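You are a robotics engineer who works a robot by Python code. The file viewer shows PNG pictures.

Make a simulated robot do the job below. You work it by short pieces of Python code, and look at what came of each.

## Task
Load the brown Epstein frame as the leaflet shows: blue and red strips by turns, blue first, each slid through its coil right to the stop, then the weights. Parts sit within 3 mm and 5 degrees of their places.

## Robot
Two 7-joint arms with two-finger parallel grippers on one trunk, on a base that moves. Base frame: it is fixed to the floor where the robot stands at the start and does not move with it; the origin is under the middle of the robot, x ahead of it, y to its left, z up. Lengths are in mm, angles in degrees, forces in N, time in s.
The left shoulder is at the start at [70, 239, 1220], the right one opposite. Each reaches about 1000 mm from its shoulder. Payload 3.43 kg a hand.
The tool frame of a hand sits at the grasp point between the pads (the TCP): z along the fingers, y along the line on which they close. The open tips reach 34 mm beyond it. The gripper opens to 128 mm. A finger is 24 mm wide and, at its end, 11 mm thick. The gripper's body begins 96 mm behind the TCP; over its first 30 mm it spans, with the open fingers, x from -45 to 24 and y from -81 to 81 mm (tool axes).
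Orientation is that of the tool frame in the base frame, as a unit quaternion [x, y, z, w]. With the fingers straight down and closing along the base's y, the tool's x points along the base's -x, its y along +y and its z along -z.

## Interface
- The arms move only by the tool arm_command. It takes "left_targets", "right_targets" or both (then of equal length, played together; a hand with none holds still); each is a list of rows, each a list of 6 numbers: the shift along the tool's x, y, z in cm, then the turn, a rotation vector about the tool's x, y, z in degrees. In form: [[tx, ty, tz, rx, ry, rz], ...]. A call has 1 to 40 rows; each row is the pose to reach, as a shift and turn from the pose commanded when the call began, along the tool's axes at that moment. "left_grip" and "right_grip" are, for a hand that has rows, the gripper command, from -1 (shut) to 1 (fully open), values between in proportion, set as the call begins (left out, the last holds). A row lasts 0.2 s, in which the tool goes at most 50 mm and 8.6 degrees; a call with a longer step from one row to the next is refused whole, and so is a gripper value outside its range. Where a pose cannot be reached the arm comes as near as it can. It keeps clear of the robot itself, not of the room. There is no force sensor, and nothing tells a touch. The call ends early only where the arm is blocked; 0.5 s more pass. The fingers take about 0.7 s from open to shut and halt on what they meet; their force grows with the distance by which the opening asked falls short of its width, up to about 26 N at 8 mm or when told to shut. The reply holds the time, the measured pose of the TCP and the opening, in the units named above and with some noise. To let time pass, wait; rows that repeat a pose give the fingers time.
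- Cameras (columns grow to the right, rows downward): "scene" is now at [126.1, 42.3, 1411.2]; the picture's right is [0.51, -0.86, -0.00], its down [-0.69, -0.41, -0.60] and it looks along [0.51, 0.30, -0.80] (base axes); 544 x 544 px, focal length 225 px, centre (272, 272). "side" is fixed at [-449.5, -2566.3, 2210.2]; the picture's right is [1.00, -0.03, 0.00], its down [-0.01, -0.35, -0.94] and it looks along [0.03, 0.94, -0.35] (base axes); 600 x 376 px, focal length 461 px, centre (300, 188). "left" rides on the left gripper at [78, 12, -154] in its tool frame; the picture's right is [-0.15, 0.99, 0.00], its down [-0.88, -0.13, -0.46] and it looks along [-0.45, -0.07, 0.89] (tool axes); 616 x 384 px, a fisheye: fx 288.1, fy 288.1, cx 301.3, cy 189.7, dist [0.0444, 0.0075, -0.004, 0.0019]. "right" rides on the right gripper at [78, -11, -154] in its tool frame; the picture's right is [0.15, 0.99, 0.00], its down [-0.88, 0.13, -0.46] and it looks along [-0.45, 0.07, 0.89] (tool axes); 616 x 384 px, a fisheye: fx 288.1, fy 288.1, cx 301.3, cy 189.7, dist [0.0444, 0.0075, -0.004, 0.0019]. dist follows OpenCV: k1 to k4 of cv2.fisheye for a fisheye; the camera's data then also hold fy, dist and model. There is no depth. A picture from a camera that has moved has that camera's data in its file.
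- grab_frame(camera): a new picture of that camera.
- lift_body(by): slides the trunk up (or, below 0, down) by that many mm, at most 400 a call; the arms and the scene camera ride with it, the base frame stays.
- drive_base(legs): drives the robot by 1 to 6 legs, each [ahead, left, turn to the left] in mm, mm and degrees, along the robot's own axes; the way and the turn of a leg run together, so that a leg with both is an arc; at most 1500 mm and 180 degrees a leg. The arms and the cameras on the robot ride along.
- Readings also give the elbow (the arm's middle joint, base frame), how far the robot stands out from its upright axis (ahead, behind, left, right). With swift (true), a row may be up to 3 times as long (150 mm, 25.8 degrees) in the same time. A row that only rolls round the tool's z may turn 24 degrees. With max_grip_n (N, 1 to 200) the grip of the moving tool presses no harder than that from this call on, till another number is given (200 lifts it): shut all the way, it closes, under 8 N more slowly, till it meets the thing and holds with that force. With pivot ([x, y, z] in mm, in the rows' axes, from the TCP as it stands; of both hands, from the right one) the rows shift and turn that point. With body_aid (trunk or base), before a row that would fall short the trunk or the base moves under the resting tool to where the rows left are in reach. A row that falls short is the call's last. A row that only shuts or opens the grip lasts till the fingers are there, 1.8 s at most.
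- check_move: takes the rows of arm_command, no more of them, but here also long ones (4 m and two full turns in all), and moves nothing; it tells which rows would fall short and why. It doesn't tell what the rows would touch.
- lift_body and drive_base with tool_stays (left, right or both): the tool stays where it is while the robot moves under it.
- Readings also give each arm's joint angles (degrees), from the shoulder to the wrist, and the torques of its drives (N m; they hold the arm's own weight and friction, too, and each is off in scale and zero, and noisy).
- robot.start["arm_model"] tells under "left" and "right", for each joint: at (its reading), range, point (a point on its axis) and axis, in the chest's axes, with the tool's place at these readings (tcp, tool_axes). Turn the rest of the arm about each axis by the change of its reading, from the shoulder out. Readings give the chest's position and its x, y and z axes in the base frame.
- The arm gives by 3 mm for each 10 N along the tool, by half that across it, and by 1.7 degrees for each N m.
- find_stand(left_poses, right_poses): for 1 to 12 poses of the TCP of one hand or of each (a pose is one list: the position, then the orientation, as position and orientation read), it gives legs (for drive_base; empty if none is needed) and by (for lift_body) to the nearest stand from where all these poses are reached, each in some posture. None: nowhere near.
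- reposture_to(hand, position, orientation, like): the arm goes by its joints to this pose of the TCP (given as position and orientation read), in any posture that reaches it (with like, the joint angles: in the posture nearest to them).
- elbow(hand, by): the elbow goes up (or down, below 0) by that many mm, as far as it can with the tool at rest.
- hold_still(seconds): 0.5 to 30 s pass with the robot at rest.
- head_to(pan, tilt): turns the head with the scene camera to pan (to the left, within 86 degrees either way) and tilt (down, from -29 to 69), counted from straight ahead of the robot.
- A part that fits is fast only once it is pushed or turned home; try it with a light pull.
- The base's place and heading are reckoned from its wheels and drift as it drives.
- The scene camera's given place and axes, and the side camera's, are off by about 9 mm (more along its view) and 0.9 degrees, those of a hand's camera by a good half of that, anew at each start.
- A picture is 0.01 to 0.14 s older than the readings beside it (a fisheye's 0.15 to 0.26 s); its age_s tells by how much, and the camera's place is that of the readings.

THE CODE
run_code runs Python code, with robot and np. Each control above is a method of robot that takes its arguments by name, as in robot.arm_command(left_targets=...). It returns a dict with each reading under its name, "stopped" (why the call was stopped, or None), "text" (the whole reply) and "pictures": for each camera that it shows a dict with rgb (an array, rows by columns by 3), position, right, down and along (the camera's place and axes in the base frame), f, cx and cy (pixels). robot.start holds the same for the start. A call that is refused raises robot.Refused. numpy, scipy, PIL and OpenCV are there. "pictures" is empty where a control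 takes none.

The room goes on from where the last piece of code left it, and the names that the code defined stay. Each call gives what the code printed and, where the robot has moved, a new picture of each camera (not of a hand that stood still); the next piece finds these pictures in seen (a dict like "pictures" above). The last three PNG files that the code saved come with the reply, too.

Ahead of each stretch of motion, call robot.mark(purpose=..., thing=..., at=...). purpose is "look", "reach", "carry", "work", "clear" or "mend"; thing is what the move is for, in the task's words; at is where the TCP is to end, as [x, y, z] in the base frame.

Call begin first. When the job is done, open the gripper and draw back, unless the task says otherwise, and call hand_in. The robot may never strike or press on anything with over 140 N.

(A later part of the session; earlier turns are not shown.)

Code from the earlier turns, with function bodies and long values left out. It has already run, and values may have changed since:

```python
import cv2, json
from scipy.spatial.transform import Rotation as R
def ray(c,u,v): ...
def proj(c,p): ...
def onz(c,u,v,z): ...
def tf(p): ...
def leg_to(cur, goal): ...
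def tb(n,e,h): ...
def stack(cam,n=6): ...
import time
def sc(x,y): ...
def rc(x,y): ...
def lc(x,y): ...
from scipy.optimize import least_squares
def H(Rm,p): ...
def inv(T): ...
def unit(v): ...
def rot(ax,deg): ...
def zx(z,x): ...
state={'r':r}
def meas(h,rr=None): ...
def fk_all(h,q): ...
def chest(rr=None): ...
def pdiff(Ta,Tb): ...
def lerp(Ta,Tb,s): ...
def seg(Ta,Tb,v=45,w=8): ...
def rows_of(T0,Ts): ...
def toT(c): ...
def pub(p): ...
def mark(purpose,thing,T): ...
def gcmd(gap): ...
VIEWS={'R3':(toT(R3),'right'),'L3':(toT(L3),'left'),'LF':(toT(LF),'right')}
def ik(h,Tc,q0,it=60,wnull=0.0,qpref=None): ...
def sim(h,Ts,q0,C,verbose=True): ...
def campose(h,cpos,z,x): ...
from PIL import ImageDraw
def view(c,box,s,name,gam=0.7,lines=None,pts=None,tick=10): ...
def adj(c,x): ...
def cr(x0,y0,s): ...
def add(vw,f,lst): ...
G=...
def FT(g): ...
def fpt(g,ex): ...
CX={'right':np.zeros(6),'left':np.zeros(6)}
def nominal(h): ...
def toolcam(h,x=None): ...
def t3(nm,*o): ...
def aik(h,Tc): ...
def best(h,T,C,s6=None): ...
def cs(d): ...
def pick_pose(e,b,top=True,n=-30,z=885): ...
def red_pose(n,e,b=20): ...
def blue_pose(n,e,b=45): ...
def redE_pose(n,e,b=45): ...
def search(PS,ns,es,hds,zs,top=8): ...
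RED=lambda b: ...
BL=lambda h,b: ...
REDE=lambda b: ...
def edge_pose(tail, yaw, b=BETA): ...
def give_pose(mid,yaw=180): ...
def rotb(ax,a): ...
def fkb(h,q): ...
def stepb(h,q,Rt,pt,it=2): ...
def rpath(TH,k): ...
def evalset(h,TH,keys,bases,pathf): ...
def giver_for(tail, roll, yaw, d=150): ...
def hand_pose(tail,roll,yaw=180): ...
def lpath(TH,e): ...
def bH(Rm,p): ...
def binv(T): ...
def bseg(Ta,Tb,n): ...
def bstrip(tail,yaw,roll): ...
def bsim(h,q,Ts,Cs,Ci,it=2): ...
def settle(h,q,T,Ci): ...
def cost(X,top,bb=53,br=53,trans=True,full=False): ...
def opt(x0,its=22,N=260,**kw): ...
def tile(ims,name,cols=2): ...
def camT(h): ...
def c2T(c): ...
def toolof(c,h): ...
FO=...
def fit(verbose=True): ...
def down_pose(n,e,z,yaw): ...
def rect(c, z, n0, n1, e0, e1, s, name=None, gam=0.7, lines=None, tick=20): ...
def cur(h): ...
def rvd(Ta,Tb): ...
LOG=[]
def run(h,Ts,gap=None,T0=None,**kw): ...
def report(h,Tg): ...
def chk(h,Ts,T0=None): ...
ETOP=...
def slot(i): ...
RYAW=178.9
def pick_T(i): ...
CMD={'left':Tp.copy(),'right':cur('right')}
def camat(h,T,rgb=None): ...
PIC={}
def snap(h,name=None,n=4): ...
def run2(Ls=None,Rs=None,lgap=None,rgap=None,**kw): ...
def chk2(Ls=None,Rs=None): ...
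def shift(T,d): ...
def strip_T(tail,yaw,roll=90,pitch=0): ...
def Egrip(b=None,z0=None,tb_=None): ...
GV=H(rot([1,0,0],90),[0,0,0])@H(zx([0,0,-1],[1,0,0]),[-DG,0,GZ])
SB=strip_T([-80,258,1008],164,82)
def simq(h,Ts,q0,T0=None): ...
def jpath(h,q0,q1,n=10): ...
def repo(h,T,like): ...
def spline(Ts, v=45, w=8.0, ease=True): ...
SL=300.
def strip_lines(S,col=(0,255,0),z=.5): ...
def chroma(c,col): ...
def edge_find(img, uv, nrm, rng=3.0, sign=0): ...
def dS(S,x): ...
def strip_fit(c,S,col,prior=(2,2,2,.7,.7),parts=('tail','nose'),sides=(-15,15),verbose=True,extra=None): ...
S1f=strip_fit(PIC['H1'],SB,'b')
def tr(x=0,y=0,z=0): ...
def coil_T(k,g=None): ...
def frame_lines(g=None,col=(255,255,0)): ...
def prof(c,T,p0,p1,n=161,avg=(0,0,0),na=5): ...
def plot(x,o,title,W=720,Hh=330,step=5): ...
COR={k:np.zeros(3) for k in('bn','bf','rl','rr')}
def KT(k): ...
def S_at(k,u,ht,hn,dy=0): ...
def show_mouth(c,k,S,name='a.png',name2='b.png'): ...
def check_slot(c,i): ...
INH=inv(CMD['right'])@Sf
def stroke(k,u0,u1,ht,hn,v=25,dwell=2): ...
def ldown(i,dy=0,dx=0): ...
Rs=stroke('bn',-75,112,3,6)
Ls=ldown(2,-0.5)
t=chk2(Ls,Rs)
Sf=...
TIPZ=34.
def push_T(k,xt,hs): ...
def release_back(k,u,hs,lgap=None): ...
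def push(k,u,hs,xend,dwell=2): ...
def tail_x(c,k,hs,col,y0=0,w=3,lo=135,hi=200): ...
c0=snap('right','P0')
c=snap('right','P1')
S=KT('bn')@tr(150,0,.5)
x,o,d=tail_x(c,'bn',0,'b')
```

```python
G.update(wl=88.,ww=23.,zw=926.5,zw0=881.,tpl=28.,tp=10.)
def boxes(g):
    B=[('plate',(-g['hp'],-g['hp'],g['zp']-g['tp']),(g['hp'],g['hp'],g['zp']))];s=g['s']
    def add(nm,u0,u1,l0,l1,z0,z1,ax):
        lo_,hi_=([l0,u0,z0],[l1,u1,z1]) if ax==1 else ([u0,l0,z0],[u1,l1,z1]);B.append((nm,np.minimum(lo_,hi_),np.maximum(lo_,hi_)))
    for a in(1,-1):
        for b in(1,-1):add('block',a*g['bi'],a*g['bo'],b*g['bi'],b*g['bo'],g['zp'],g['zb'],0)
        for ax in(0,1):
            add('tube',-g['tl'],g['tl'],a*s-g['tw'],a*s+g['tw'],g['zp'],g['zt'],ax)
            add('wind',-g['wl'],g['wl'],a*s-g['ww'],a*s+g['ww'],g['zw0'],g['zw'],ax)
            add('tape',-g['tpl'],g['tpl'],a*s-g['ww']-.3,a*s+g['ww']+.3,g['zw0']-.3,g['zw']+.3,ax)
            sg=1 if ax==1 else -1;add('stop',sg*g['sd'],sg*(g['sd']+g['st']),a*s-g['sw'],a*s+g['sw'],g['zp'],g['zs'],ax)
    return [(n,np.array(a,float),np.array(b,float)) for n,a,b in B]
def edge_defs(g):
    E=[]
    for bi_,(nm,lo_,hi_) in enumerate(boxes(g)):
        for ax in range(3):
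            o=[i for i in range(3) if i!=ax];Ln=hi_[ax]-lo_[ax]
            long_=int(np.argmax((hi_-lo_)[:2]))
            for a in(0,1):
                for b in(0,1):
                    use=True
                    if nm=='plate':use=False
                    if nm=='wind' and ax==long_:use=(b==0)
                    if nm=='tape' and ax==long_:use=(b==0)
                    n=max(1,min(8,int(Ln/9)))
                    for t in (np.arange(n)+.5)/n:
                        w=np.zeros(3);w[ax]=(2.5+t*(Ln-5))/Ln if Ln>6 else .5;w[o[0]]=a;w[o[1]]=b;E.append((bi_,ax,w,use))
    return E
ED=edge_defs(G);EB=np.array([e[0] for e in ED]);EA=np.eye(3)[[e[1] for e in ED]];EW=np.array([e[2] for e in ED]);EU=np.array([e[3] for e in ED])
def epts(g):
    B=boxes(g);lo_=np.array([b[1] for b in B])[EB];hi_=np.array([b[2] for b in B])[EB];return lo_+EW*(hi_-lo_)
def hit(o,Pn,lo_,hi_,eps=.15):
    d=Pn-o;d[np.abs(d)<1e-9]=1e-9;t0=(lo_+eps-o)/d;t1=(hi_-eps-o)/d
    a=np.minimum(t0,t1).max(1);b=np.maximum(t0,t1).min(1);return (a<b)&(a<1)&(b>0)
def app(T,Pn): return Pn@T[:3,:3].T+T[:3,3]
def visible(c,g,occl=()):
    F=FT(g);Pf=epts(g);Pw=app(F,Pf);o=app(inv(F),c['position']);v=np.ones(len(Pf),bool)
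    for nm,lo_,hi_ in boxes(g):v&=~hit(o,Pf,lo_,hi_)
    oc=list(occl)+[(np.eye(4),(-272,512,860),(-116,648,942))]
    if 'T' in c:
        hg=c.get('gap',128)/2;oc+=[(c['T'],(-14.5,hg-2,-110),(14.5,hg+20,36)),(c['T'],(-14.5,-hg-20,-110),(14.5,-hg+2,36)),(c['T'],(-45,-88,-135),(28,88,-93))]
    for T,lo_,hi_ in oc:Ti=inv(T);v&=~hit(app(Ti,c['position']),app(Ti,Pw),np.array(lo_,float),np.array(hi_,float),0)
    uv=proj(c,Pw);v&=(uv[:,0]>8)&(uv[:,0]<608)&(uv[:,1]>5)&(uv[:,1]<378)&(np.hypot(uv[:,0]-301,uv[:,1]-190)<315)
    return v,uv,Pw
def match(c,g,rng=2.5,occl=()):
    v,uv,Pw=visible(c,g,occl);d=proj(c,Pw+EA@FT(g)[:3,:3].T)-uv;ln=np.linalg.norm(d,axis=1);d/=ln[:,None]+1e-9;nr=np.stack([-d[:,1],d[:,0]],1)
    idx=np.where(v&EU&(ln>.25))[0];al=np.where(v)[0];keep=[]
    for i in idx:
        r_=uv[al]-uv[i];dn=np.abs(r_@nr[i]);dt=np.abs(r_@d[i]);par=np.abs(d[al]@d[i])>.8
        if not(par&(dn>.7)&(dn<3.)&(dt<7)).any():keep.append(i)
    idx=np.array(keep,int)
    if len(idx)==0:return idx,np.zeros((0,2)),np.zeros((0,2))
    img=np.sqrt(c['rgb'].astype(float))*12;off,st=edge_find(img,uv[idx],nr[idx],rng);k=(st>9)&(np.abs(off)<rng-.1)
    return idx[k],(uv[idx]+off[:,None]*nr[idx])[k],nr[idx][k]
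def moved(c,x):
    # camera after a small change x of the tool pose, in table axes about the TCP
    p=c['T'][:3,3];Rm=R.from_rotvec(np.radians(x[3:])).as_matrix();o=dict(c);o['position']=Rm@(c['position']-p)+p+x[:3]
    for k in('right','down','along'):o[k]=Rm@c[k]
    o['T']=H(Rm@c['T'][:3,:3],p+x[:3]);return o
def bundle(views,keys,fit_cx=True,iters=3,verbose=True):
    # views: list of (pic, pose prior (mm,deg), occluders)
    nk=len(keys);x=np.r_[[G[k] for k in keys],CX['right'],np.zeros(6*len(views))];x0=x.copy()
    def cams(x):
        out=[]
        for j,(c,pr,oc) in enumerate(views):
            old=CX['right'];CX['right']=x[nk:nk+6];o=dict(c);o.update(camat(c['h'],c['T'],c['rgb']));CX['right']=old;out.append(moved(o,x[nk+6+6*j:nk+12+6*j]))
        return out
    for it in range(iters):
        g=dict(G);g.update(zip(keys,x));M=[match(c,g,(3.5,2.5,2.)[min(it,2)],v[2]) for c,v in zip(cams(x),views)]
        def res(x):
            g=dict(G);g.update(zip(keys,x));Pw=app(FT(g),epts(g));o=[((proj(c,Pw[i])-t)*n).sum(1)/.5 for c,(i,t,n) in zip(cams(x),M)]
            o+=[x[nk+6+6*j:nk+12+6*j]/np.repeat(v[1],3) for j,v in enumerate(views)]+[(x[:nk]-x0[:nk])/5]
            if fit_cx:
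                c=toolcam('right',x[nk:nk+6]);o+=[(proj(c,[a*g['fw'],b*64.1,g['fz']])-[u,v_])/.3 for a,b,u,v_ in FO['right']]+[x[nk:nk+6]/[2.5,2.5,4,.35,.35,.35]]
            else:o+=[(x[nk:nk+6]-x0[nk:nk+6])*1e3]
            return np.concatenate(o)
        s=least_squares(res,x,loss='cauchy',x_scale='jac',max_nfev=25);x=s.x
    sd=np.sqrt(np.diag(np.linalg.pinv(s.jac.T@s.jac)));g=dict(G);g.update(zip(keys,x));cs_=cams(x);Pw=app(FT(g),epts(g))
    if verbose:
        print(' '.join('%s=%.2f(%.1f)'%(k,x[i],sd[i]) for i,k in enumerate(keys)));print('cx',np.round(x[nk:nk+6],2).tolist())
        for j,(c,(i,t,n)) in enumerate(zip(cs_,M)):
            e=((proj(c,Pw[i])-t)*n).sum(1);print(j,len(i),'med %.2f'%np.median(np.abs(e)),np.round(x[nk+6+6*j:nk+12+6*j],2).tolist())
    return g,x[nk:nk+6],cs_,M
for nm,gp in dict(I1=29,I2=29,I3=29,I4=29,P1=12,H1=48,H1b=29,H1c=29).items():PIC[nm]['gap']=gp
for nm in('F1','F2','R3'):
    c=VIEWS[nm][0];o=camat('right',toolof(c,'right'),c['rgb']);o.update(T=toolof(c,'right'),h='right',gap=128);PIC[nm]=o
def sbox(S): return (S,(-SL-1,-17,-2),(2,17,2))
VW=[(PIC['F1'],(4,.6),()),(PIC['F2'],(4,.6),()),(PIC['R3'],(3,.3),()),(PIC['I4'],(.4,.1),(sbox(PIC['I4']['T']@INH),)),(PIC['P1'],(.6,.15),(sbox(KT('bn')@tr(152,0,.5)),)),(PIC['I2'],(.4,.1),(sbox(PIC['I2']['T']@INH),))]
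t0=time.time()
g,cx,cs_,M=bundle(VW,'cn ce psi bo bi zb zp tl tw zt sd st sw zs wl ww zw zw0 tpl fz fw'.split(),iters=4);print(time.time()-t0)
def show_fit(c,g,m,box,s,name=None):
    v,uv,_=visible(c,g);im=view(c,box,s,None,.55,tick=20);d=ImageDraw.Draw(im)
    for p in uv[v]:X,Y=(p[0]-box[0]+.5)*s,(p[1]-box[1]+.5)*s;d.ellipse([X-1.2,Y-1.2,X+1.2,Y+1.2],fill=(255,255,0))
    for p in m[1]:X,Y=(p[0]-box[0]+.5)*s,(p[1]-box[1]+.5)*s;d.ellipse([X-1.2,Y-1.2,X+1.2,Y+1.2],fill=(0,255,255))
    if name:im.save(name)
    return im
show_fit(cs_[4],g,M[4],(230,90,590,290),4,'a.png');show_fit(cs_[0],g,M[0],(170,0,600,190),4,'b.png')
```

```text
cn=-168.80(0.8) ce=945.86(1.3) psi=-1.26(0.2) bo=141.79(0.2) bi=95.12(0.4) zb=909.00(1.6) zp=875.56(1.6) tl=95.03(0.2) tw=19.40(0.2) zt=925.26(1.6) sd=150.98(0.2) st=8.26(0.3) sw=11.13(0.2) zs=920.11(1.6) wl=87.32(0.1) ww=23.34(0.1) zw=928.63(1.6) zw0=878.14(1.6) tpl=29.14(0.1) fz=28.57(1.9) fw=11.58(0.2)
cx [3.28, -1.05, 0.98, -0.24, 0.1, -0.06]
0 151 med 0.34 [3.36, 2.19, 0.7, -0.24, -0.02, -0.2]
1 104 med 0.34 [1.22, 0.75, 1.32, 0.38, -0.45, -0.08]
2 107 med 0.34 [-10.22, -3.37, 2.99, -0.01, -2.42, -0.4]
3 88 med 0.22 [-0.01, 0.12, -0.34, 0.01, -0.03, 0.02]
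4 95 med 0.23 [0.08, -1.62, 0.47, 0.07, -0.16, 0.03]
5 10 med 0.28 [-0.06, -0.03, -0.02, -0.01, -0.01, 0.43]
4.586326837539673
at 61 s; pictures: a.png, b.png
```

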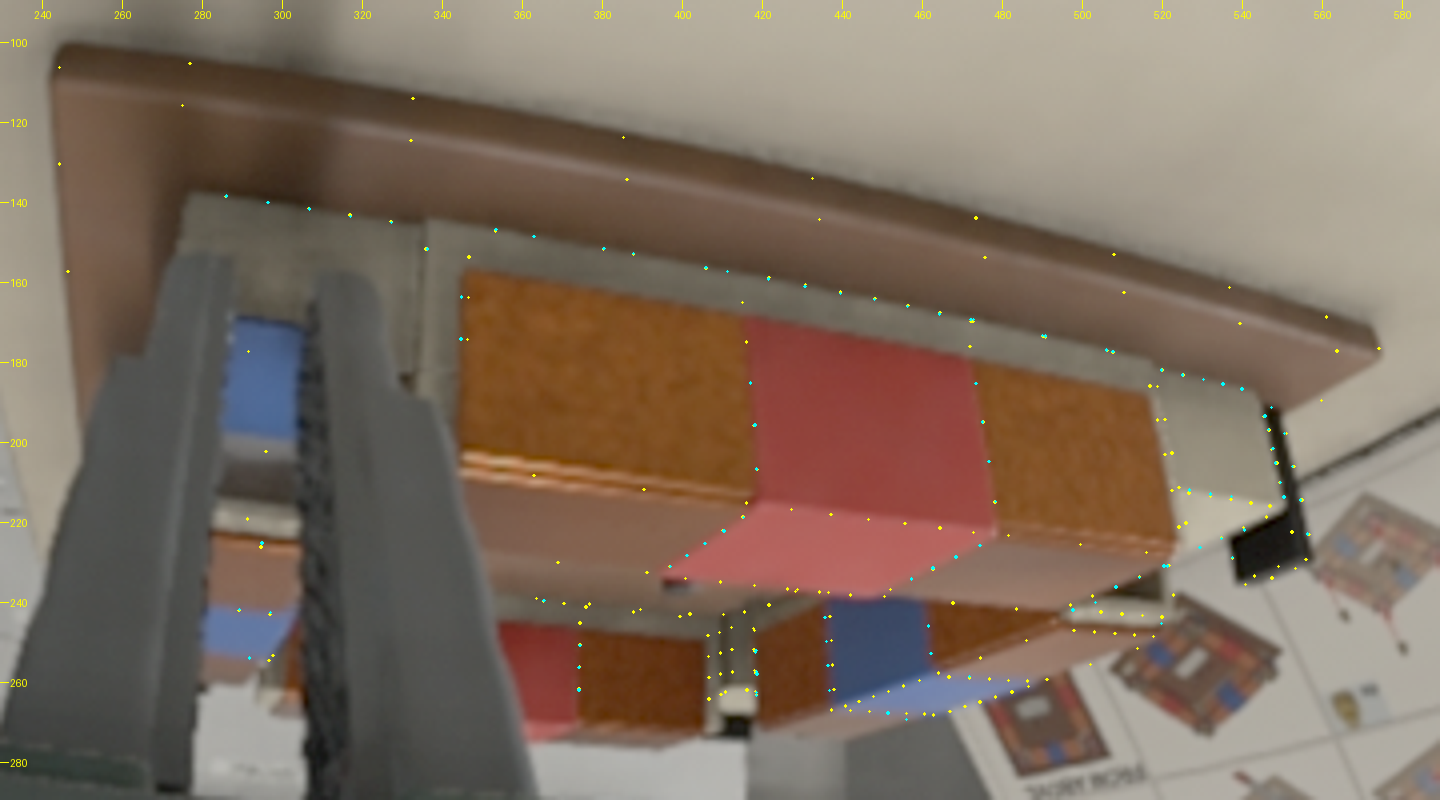

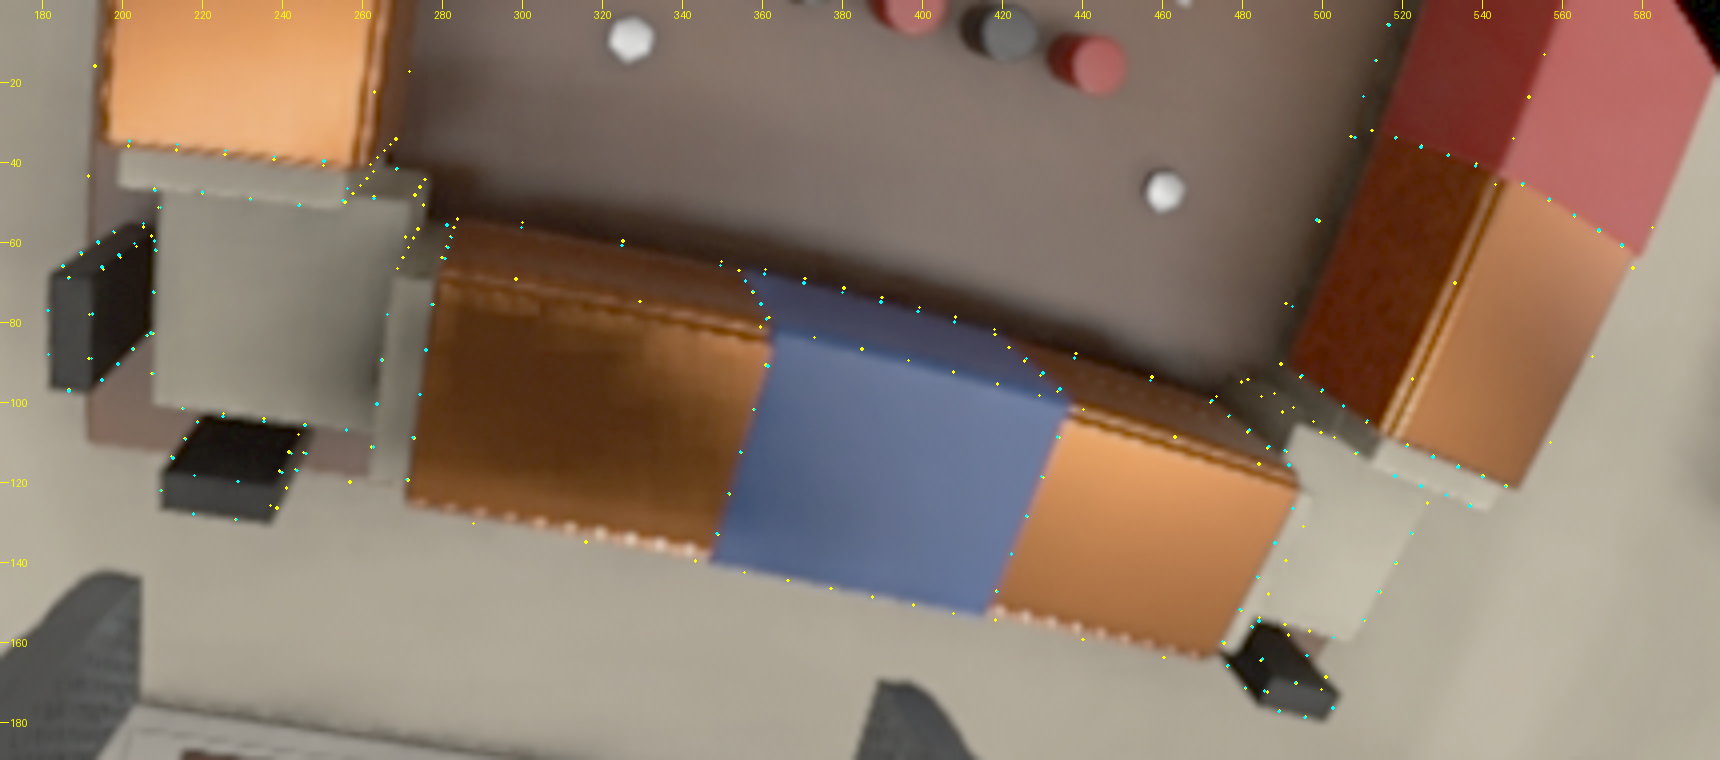

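```python
G.update(zw0=883.,wl=88.3,ww=23.5,zw=926.5,tpl=29.1,cn=-170.,ce=944.6,psi=-1.0)
VW=[(PIC['F1'],(4,.5),()),(PIC['F2'],(4,.5),()),(PIC['I4'],(.4,.1),(sbox(PIC['I4']['T']@INH),)),(PIC['P1'],(1.,.15),(sbox(KT('bn')@tr(152,0,.5)),))]
g,cx,cs_,M=bundle(VW,'cn ce psi bo bi zb zp tl tw zt sd st sw zs wl ww zw zw0 tpl'.split(),fit_cx=False,iters=4)
show_fit(cs_[3],g,M[3],(230,90,590,290),4,'a.png');show_fit(cs_[2],g,M[2],(230,90,590,290),4,'b.png')
K=coil_T('bn',g);x=np.linspace(140,165,101);o=prof(cs_[3],K,(140,0,.5),(165,0,.5),101,avg=(0,3,0));x2=np.linspace(90,115,101);o2=prof(cs_[3],K,(90,0,1),(115,0,1),101,avg=(0,3,0))
tile([plot(x,o,'tail'),plot(x2,o2,'paint edge')],'c.png')
print(inv(KT('bn'))@K)
```

```text
cn=-169.92(0.6) ce=946.53(0.7) psi=-0.84(0.1) bo=142.23(0.2) bi=95.67(0.2) zb=907.54(0.5) zp=874.18(0.5) tl=94.76(0.2) tw=19.90(0.2) zt=926.62(0.5) sd=151.09(0.2) st=8.20(0.3) sw=11.21(0.1) zs=919.59(0.7) wl=87.36(0.2) ww=23.70(0.2) zw=927.23(0.5) zw0=886.64(0.5) tpl=29.26(0.1)
cx [1.64, -1.17, 2.05, -0.05, 0.53, -0.01]
0 157 med 0.25 [2.22, 1.43, 1.48, 0.13, 0.58, -0.0]
1 116 med 0.31 [2.55, 2.3, 0.36, 0.45, -0.25, -0.04]
2 98 med 0.19 [0.01, 0.04, -0.07, 0.06, -0.34, -0.02]
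3 115 med 0.26 [-0.31, -1.07, 0.02, 0.36, -0.35, 0.08]
[[ 1.  -0.   0.  -2.3]
 [ 0.   1.   0.  -1.3]
 [ 0.   0.   1.   0.1]
 [ 0.   0.   0.   1. ]]
at 61 s; pictures: a.png, b.png, c.png
```

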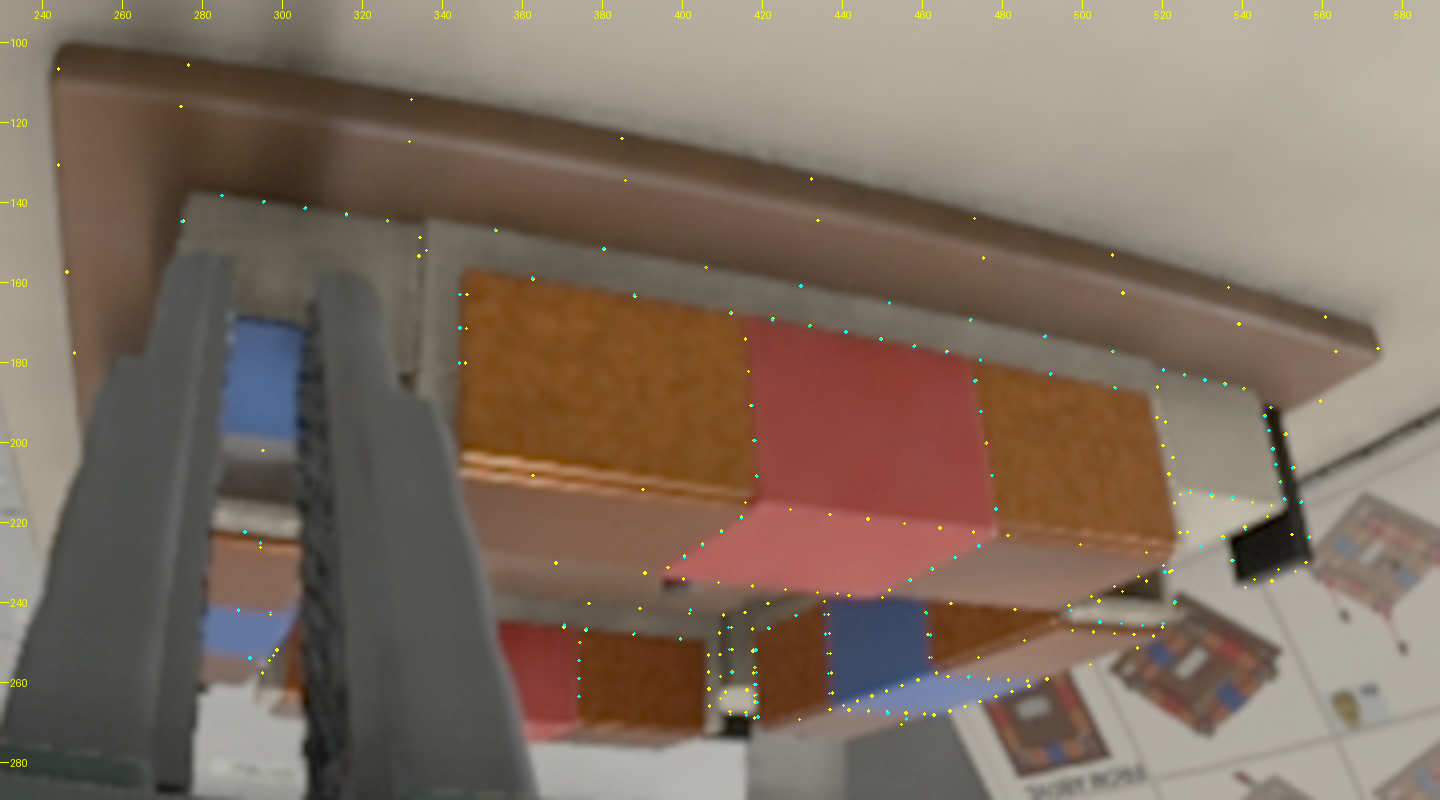

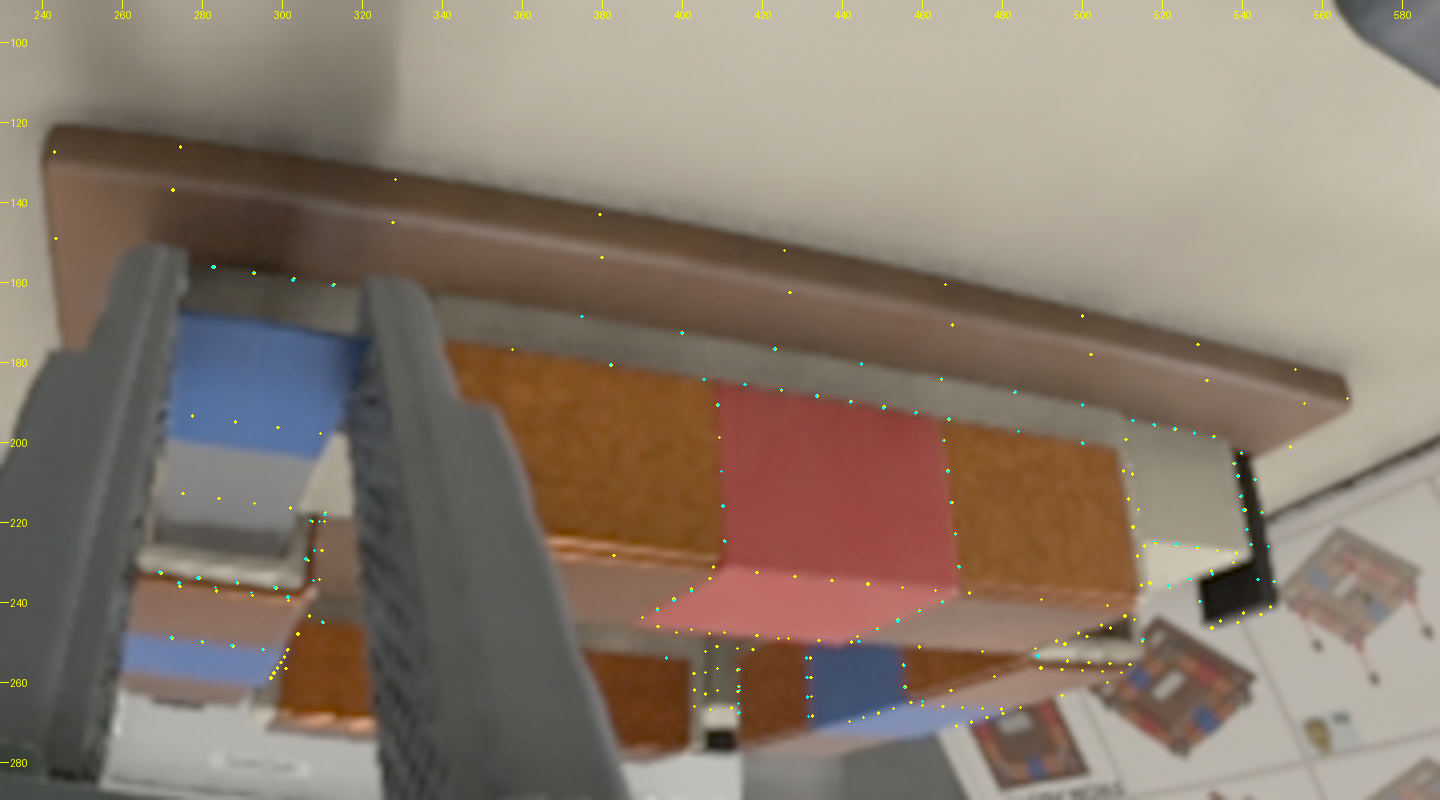

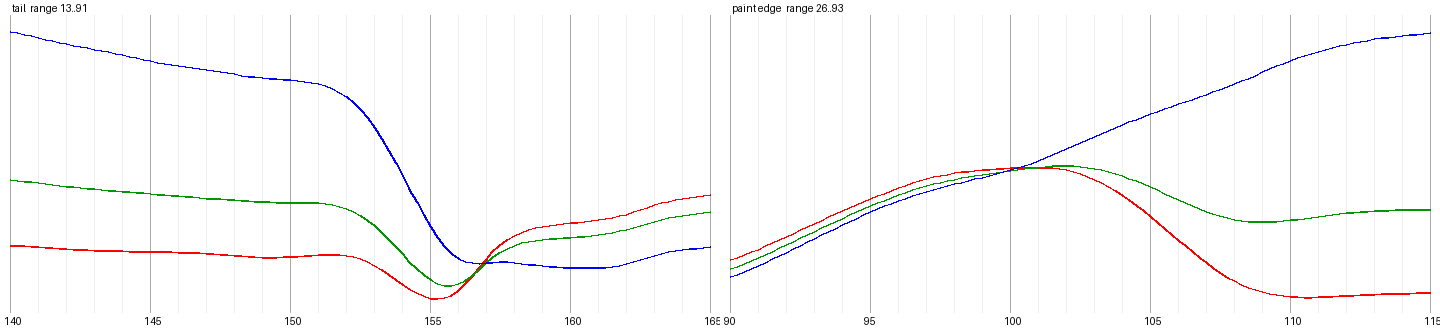

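```python
GF=dict(g);GF['zt']=923.6
for k in 'bo bi tl tw sd st sw wl ww tpl'.split():G[k]=GF[k]
for k in 'zp zt zs zw zw0'.split():G[k]=GF[k]-GF['zb']+G['zb']
G['zt']=G['zb']+16.1;G['bi']=95.2;G['tl']=95.
def locate(c,pr=(1.5,.25),oc=(),g0=None,iters=3):
    # camera pose that fits the frame model
    g=g0 or G;x=np.zeros(6);Pw=app(FT(g),epts(g))
    for it in range(iters):
        i,t,n=match(moved(c,x),g,(3.5,2.5,2.)[min(it,2)],oc)
        f=lambda x:np.r_[((proj(moved(c,x),Pw[i])-t)*n).sum(1)/.5,x/np.repeat(pr,3)]
        x=least_squares(f,x,loss='cauchy').x
    e=f(x)[:-6]*.5;print('locate',len(i),'med %.2f'%np.median(np.abs(e)),np.round(x,2).tolist());return moved(c,x),x
def tail_meas(c,k,hs,col,y0=0,w=3,lo=140,hi=170,name=None):
    K=coil_T(k);n=int((hi-lo)*4)+1;x=np.linspace(lo,hi,n);o=prof(c,K,(lo,y0,hs),(hi,y0,hs),n,avg=(0,w,0))
    d=((o[:,2]-o[:,0]) if col=='b' else (o[:,0]-o[:,1]))/(o.sum(1)+40)*300
    gr=-np.gradient(d);i=np.argmax(gr);wv=np.clip(gr-.5*gr[i],0,None)*(np.abs(x-x[i])<3);xe=(wv*x).sum()/wv.sum()
    if name:tile([plot(x,o,'tail'),plot(x,d[:,None],'chroma')],name)
    return xe
oc=(sbox(KT('bn')@tr(152,0,.5)),)
cc,_=locate(PIC['P1'],oc=oc);print('before',tail_meas(cc,'bn',0,'b',1))
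run2(Rs=[push_T('bn',x,0) for x in(145.5,142.5,141,141,141)])
c=snap('right','P2');c['gap']=12
cc,_=locate(c,oc=oc);print('after',tail_meas(cc,'bn',0,'b',1,name='b.png'),state['r']['right_joint torques'])
tile([view(PIC['P1'],(250,120,350,240),6,None,.55),view(c,(250,120,350,240),6,None,.55)],'a.png')
```

```text
locate 112 med 0.25 [-0.88, -3.45, -0.3, 0.37, -0.39, -0.1]
before 154.9852424019789
right t=62.1 stopped None at [-46.8 776.6 934.1] err [-0.2 -1.5  0.7] [0.03, -0.19, 0.21] read-cam [ 0.7 -1.5  0.2] gap 12.1 q [76, 51, -123, 102, -132, 84, -26]
locate 119 med 0.23 [-0.69, -4.95, 0.5, 0.27, -0.41, 0.17]
after 148.89346066206124 [21.07, 3.79, 6.94, 1.18, -0.8, 0.81, -0.23]
at 62 s; pictures: scene, right, side, b.png, a.png
```

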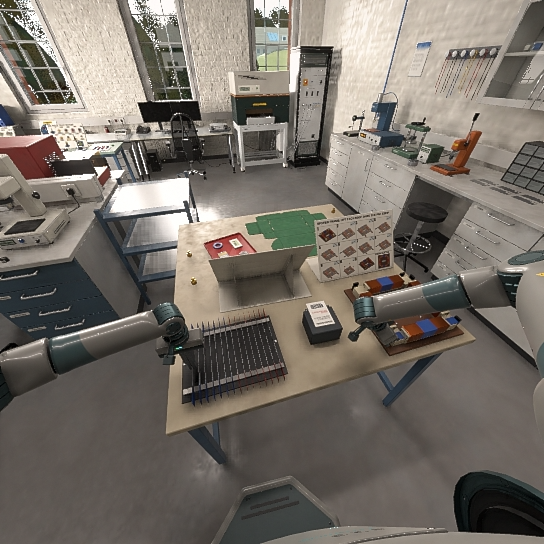

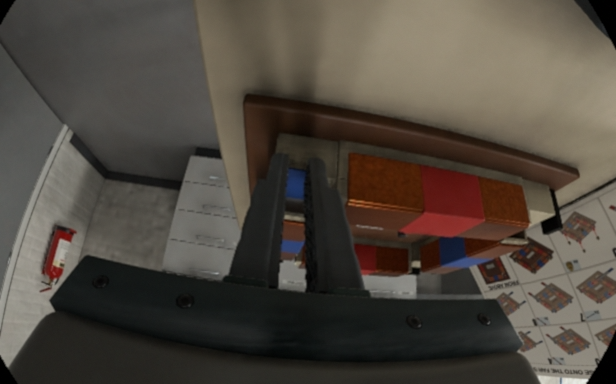

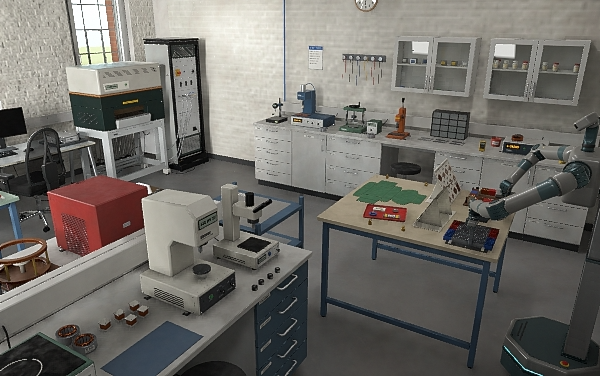

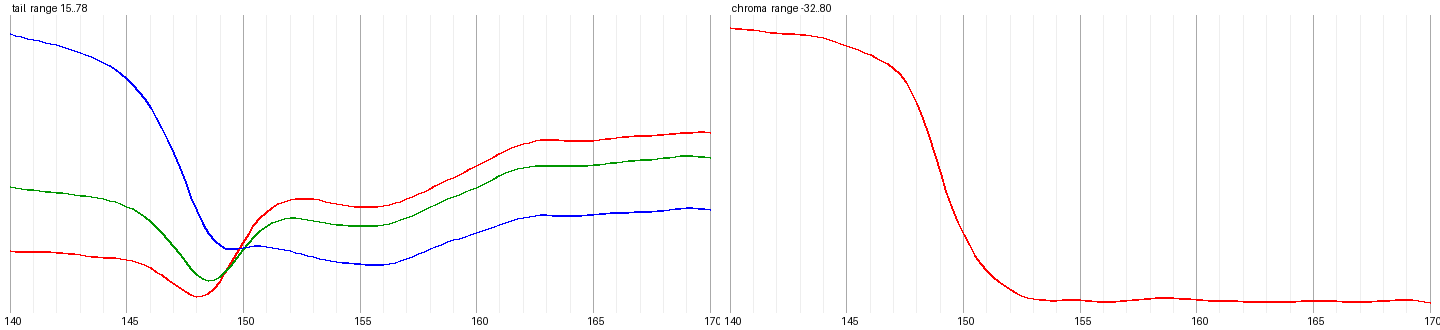

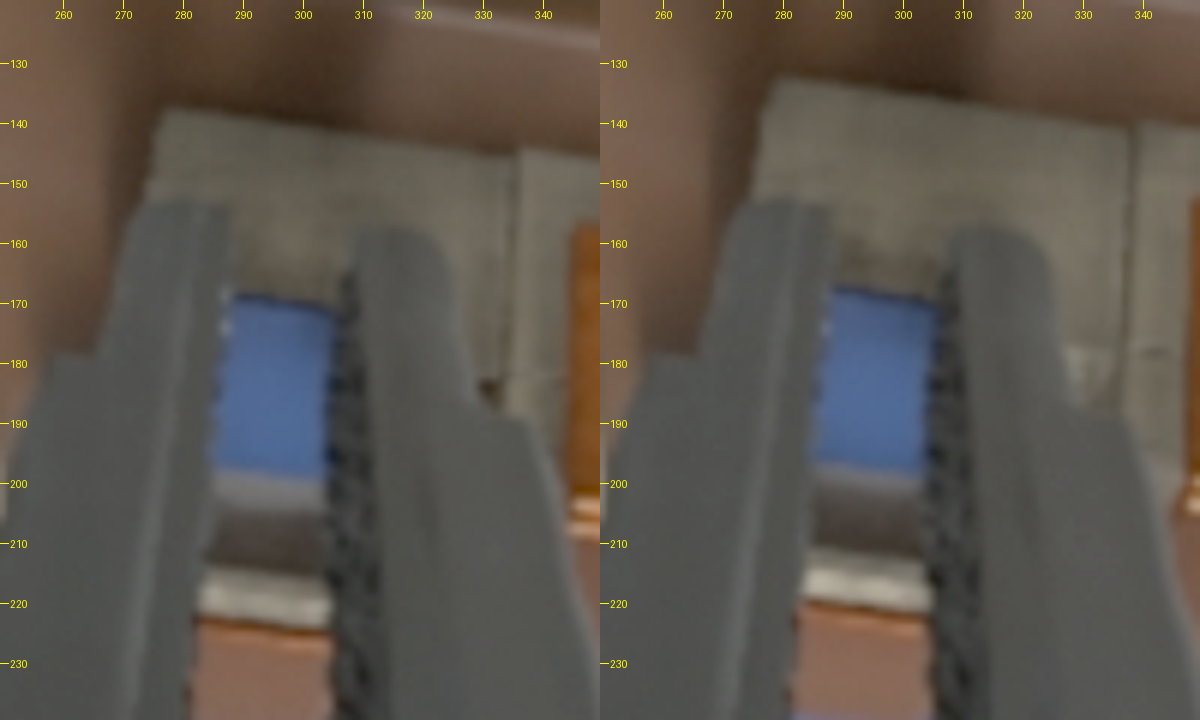

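```python
COR['bn'][:]=[-3,1.3,.3];COR['bf'][:]=[-3,1.3,.3]
SBR=S1f@tr(-.2,-.3,.8)
def back_path(k,Tgoal,via=None):
    T0=CMD['right'];K=KT(k);T1=shift(T0,K[:3,0]*22+[0,0,12]);T2=shift(T0,K[:3,0]*70+[0,0,75])
    return spline([T0,T1,T2]+(via or [])+[Tgoal])
def lift_path(S):
    Tp=CMD['left'];return spline([Tp,shift(Tp,[0,0,60]),lerp(shift(Tp,[0,0,110]),S@GV,.3),S@GV])
Tpre=SBR@Egrip()@tr(z=-60)
Rs=back_path('bn',Tpre);Ls=lift_path(SB);Rs+=[Rs[-1]]*2
t=chk2(Ls,Rs);print(len(Ls),len(Rs),t,simq('right',Rs,state['r']['right_joint angles']))
if 'short' not in t:
    mark('reach','tail of blue strip 2',SBR@Egrip())
    Rs1=Rs[:2];Ls1=Ls[:2]
    run2(Ls,Rs,rgap=12)
```

```text
13 16 every row is in reach (array([  84.,    3., -119.,  129., -142.,   99.,  -32.]), 11, np.float64(0.0), array([ -59.,  511., 1374.]))
left t=66.4 stopped None at [-212.3  266.8 1013.6] err [ 0.3 -0.4  1.7] [-0.19, -0.12, -0.06] read-cam [-0.7 -0.7 -0.1] gap 0.2 q [43, 21, -53, 56, 131, -74, -11]
right t=66.4 stopped None at [ -43.1  252.5 1073.1] err [-0.4 -1.8  0.7] [-0.05, 0.03, -0.2] read-cam [ 1.3 -0.7 -1. ] gap 12.2 q [84, 2, -119, 130, -142, 100, -32]
at 66 s; pictures: scene, right, left, side
```

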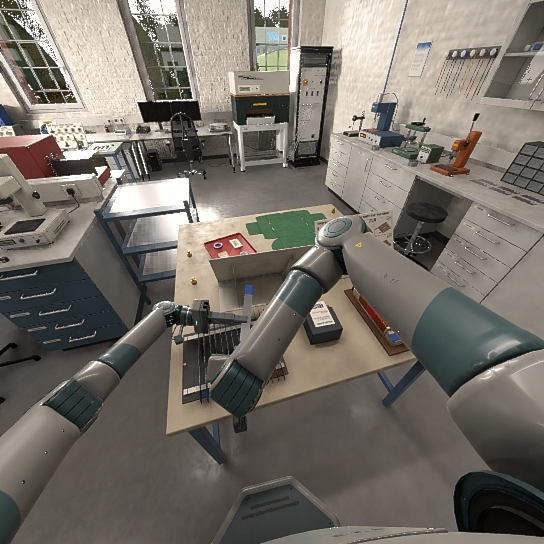

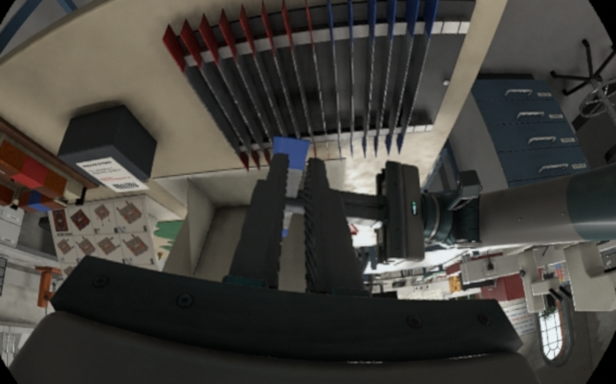

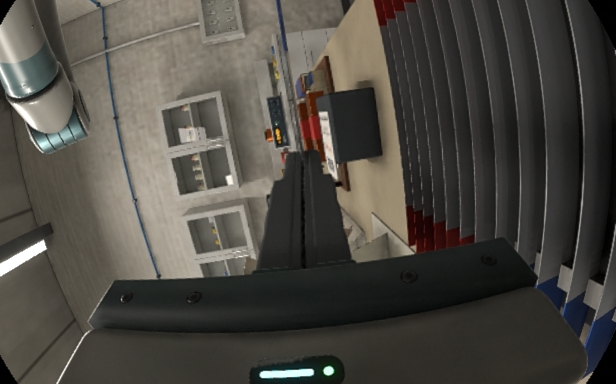

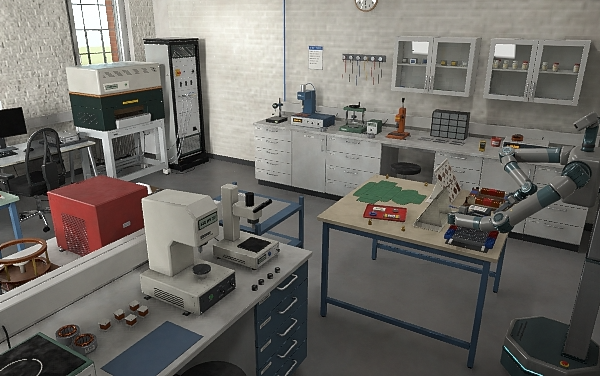

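```python
c=snap('right','H2');cl=snap('left','H2L')
def flow(c0,c1,pts,w=9):
    a=cv2.cvtColor(c0['rgb'],cv2.COLOR_RGB2GRAY);b=cv2.cvtColor(c1['rgb'],cv2.COLOR_RGB2GRAY)
    p0=np.array(pts,np.float32)[:,None];p1,st,er=cv2.calcOpticalFlowPyrLK(a,b,p0,None,winSize=(2*w+1,2*w+1),maxLevel=2);return p1[:,0]
def relpose(c0,c1,pts,zs):
    Pw=np.array([onz(c0,u,v,z) if z>0 else c0['position']+ray(c0,u,v)[1]*-z for (u,v),z in zip(pts,zs)]);p1=flow(c0,c1,pts)
    s=least_squares(lambda x:np.r_[(proj(moved(c1,x),Pw)-p1).ravel()/.3,x/[5,5,5,1,1,1]],np.zeros(6),loss='cauchy')
    print('pose dev',np.round(s.x,2).tolist(),'res',np.round(np.linalg.norm(proj(moved(c1,s.x),Pw)-p1,axis=1),1).tolist());return s.x
pts=[(168,38),(124,104),(70,117),(58,152),(82,166),(146,189),(182,60),(232,40),(292,38),(360,33),(15,180),(40,200),(100,212),(130,212),(590,85),(520,95),(545,235),(545,320)]
zs=[897,864,864,938,938,938,897,897,897,897,927,927,900,900,-1500,-1500,-2500,-4000]
relpose(PIC['H1'],c,pts,zs)
for h,t,Tg,Tc,Tr in LOG:
    if h=='right':print('%.1f'%t,Tg[:3,3].round(),'cam',Tc[:3,3]-Tg[:3,3],'read',Tr[:3,3]-Tg[:3,3],np.round(rvd(Tg,Tc),2).tolist(),np.round(rvd(Tg,Tr),2).tolist())
tile([view(PIC['H1'],(240,110,440,270),4,None,lines=strip_lines(SBR)),view(c,(240,110,440,270),4,None,lines=strip_lines(SBR)),view(PIC['H1L'],(250,0,450,160),4,None),view(cl,(250,0,450,160),4,None)],'a.png')
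```

```text
pose dev [-0.11, -2.94, 1.36, -0.16, -0.25, -0.46] res [0.2, 0.6, 0.4, 0.1, 0.2, 0.2, 0.2, 0.4, 0.1, 0.1, 0.3, 0.7, 0.1, 0.1, 0.2, 0.2, 9.5, 0.0]
41.0 [ -42.  256. 1070.] cam [-0.6  0.7  0.6] read [-0.1  0.2  0.3] [0.01, -0.04, 0.18] [0.03, -0.2, 0.32]
45.5 [ -42.  256. 1070.] cam [-0.9 -0.1 -0.4] read [-0.2  0.2  0.2] [0.13, 0.18, 0.12] [0.2, 0.18, 0.23]
46.5 [ -80.  258. 1025.] cam [-0.6  1.6 -0.1] read [ 0.8  1.3 -0. ] [0.27, 0.13, -0.13] [0.29, 0.07, -0.13]
47.1 [ -80.  258. 1025.] cam [-0.7  1.2 -0.1] read [ 0.7  0.8 -0.1] [-0.03, 0.13, -0.24] [-0.08, 0.13, -0.11]
51.4 [-53. 488. 931.] cam [0.9 0.2 0.4] read [-0.2 -0.2  0.7] [-0.16, -0.1, 0.18] [-0.17, -0.12, 0.28]
52.6 [-51. 543. 925.] cam [-0.3  1.4  1.9] read [1.5 0.1 1.3] [-0.16, -0.07, 0.03] [-0.32, -0.01, 0.1]
53.9 [-51. 567. 925.] cam [0.9 0.4 0.3] read [ 0.2 -0.  -0.7] [-0.1, -0.13, -0.0] [-0.35, -0.11, 0.12]
57.1 [-48. 754. 925.] cam [-1.4  2.  -1.3] read [ 0.3 -1.1 -1.1] [-0.11, -0.14, -0.05] [-0.24, -0.13, 0.0]
58.8 [-48. 723. 933.] cam [-0.6  0.   0.6] read [-0.9 -1.7  1.2] [0.25, -0.06, 0.08] [0.19, -0.23, 0.11]
61.0 [-48. 770. 933.] cam [-0.6 -1.   0. ] read [-0.  -1.   0.6] [0.25, -0.11, -0.09] [0.17, -0.18, -0.04]
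62.1 [-47. 778. 933.] cam [-0.2 -1.5  0.7] read [ 0.5 -3.   0.9] [0.03, -0.19, 0.21] [-0.07, -0.25, 0.33]
66.4 [ -43.  254. 1072.] cam [-0.4 -1.8  0.7] read [ 0.9 -2.4 -0.3] [-0.05, 0.03, -0.2] [-0.07, 0.02, -0.12]
at 66 s; pictures: a.png
```

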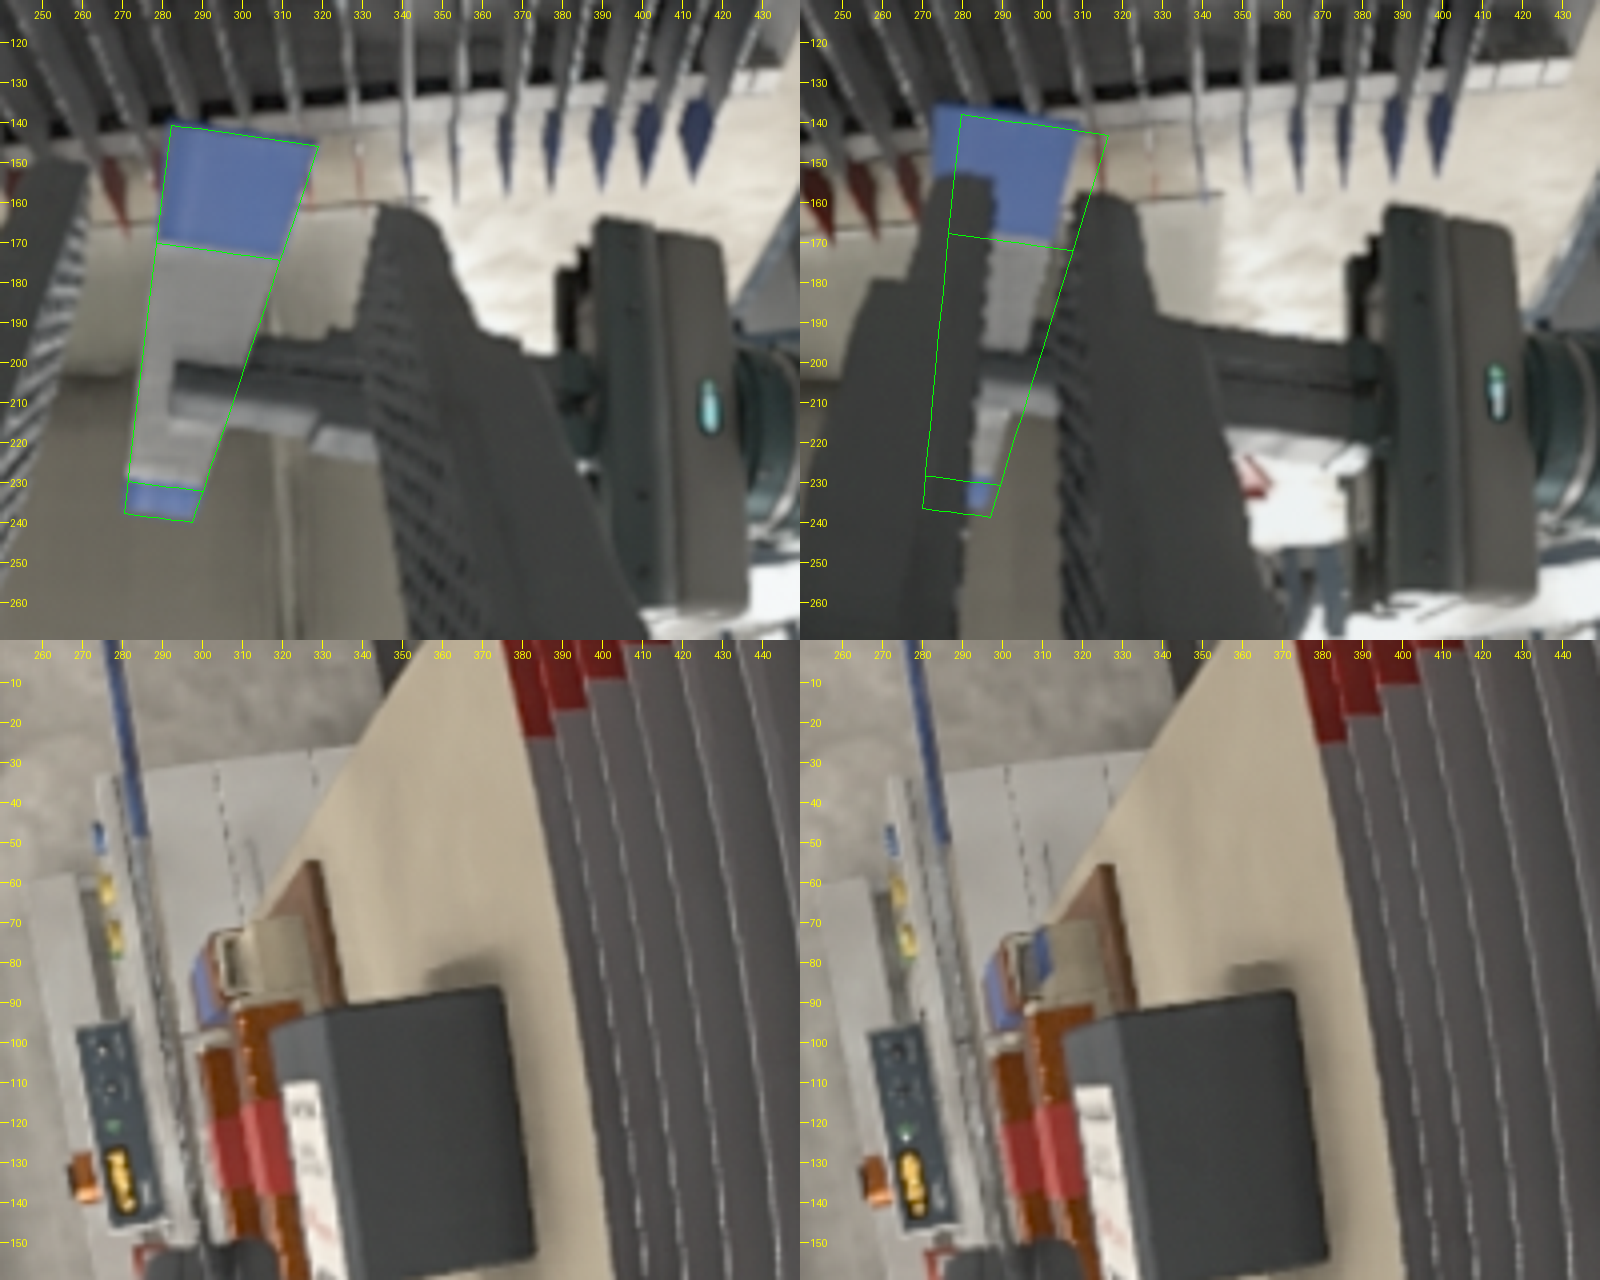

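```python
run2(rgap=48)
c=snap('right','H2');c['gap']=48
Sg=SBR@tr(0,4.5,0)
Sf=strip_fit(c,Sg,'b',prior=(2,4,2,1,.7));Sf=strip_fit(c,Sf,'b');print((inv(SBR)@Sf)[:3,3])
view(c,(255,125,335,250),8,'a.png',lines=strip_lines(Sf))
def take(Sf,i,col):
    global INH
    TH=Sf@Egrip();mark('reach','tail of %s strip %d'%('blue' if col=='b' else 'red',i),TH)
    run2(Rs=spline([CMD['right'],TH],v=30));run2(rgap=0)
    gap=state['r']['right_finger_gap'];assert 27<gap<31,gap
    mark('clear','strip %d'%i,CMD['left']@tr(z=-45));run2(lgap=12)
    c=snap('right','G%d'%i);c['gap']=29;S=strip_fit(c,CMD['right']@inv(Egrip()),col);INH=inv(CMD['right'])@S;return c,S
c,S=take(Sf,2,'b')
view(c,(250,150,350,290),6,'b.png',lines=strip_lines(S))
```

```text
right t=66.9 stopped None at [ -43.1  252.5 1073.1] err [-0.4 -1.8  0.7] [-0.01, -0.04, -0.2] read-cam [ 1.3 -0.7 -1. ] gap 48.1 q [84, 2, -119, 130, -142, 100, -32]
strip fit [1.09, 0.55, -0.82, 0.55, -0.03] rms 0.42 tail [ 1.1  0.5 -0.8] nose [ 1.1 -2.3 -1. ] str 33
strip fit [0.23, 0.01, 0.13, 0.01, -0.01] rms 0.41 tail [0.2 0.  0.1] nose [ 0.2 -0.   0.1] str 33
[ 1.3  5.1 -0.7]
right t=68.1 stopped None at [ -77.1  262.4 1025.8] err [ 0.3 -0.1  1.6] [-0.02, 0.05, -0.37] read-cam [ 0.9 -1.1 -1.6] gap 48.1 q [82, 5, -123, 123, -147, 92, -36]
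right t=69.1 stopped None at [ -77.2  262.9 1024.4] err [0.2 0.3 0.3] [0.1, -0.29, 0.08] read-cam [ 0.7 -1.4 -0.1] gap 29.2 q [82, 5, -123, 123, -148, 92, -36]
left t=69.7 stopped None at [-212.1  267.  1013.2] err [ 0.5 -0.2  1.3] [-0.13, -0.24, -0.01] read-cam [ 0.2 -1.6 -0.2] gap 12.2 q [42, 21, -53, 56, 131, -74, -11]
strip fit [-1.48, -0.19, 0.54, -0.04, -0.01] rms 0.34 tail [-1.5 -0.2  0.5] nose [-1.5  0.   0.5] str 27
at 70 s; pictures: scene, right, left, side, a.png, b.png
```

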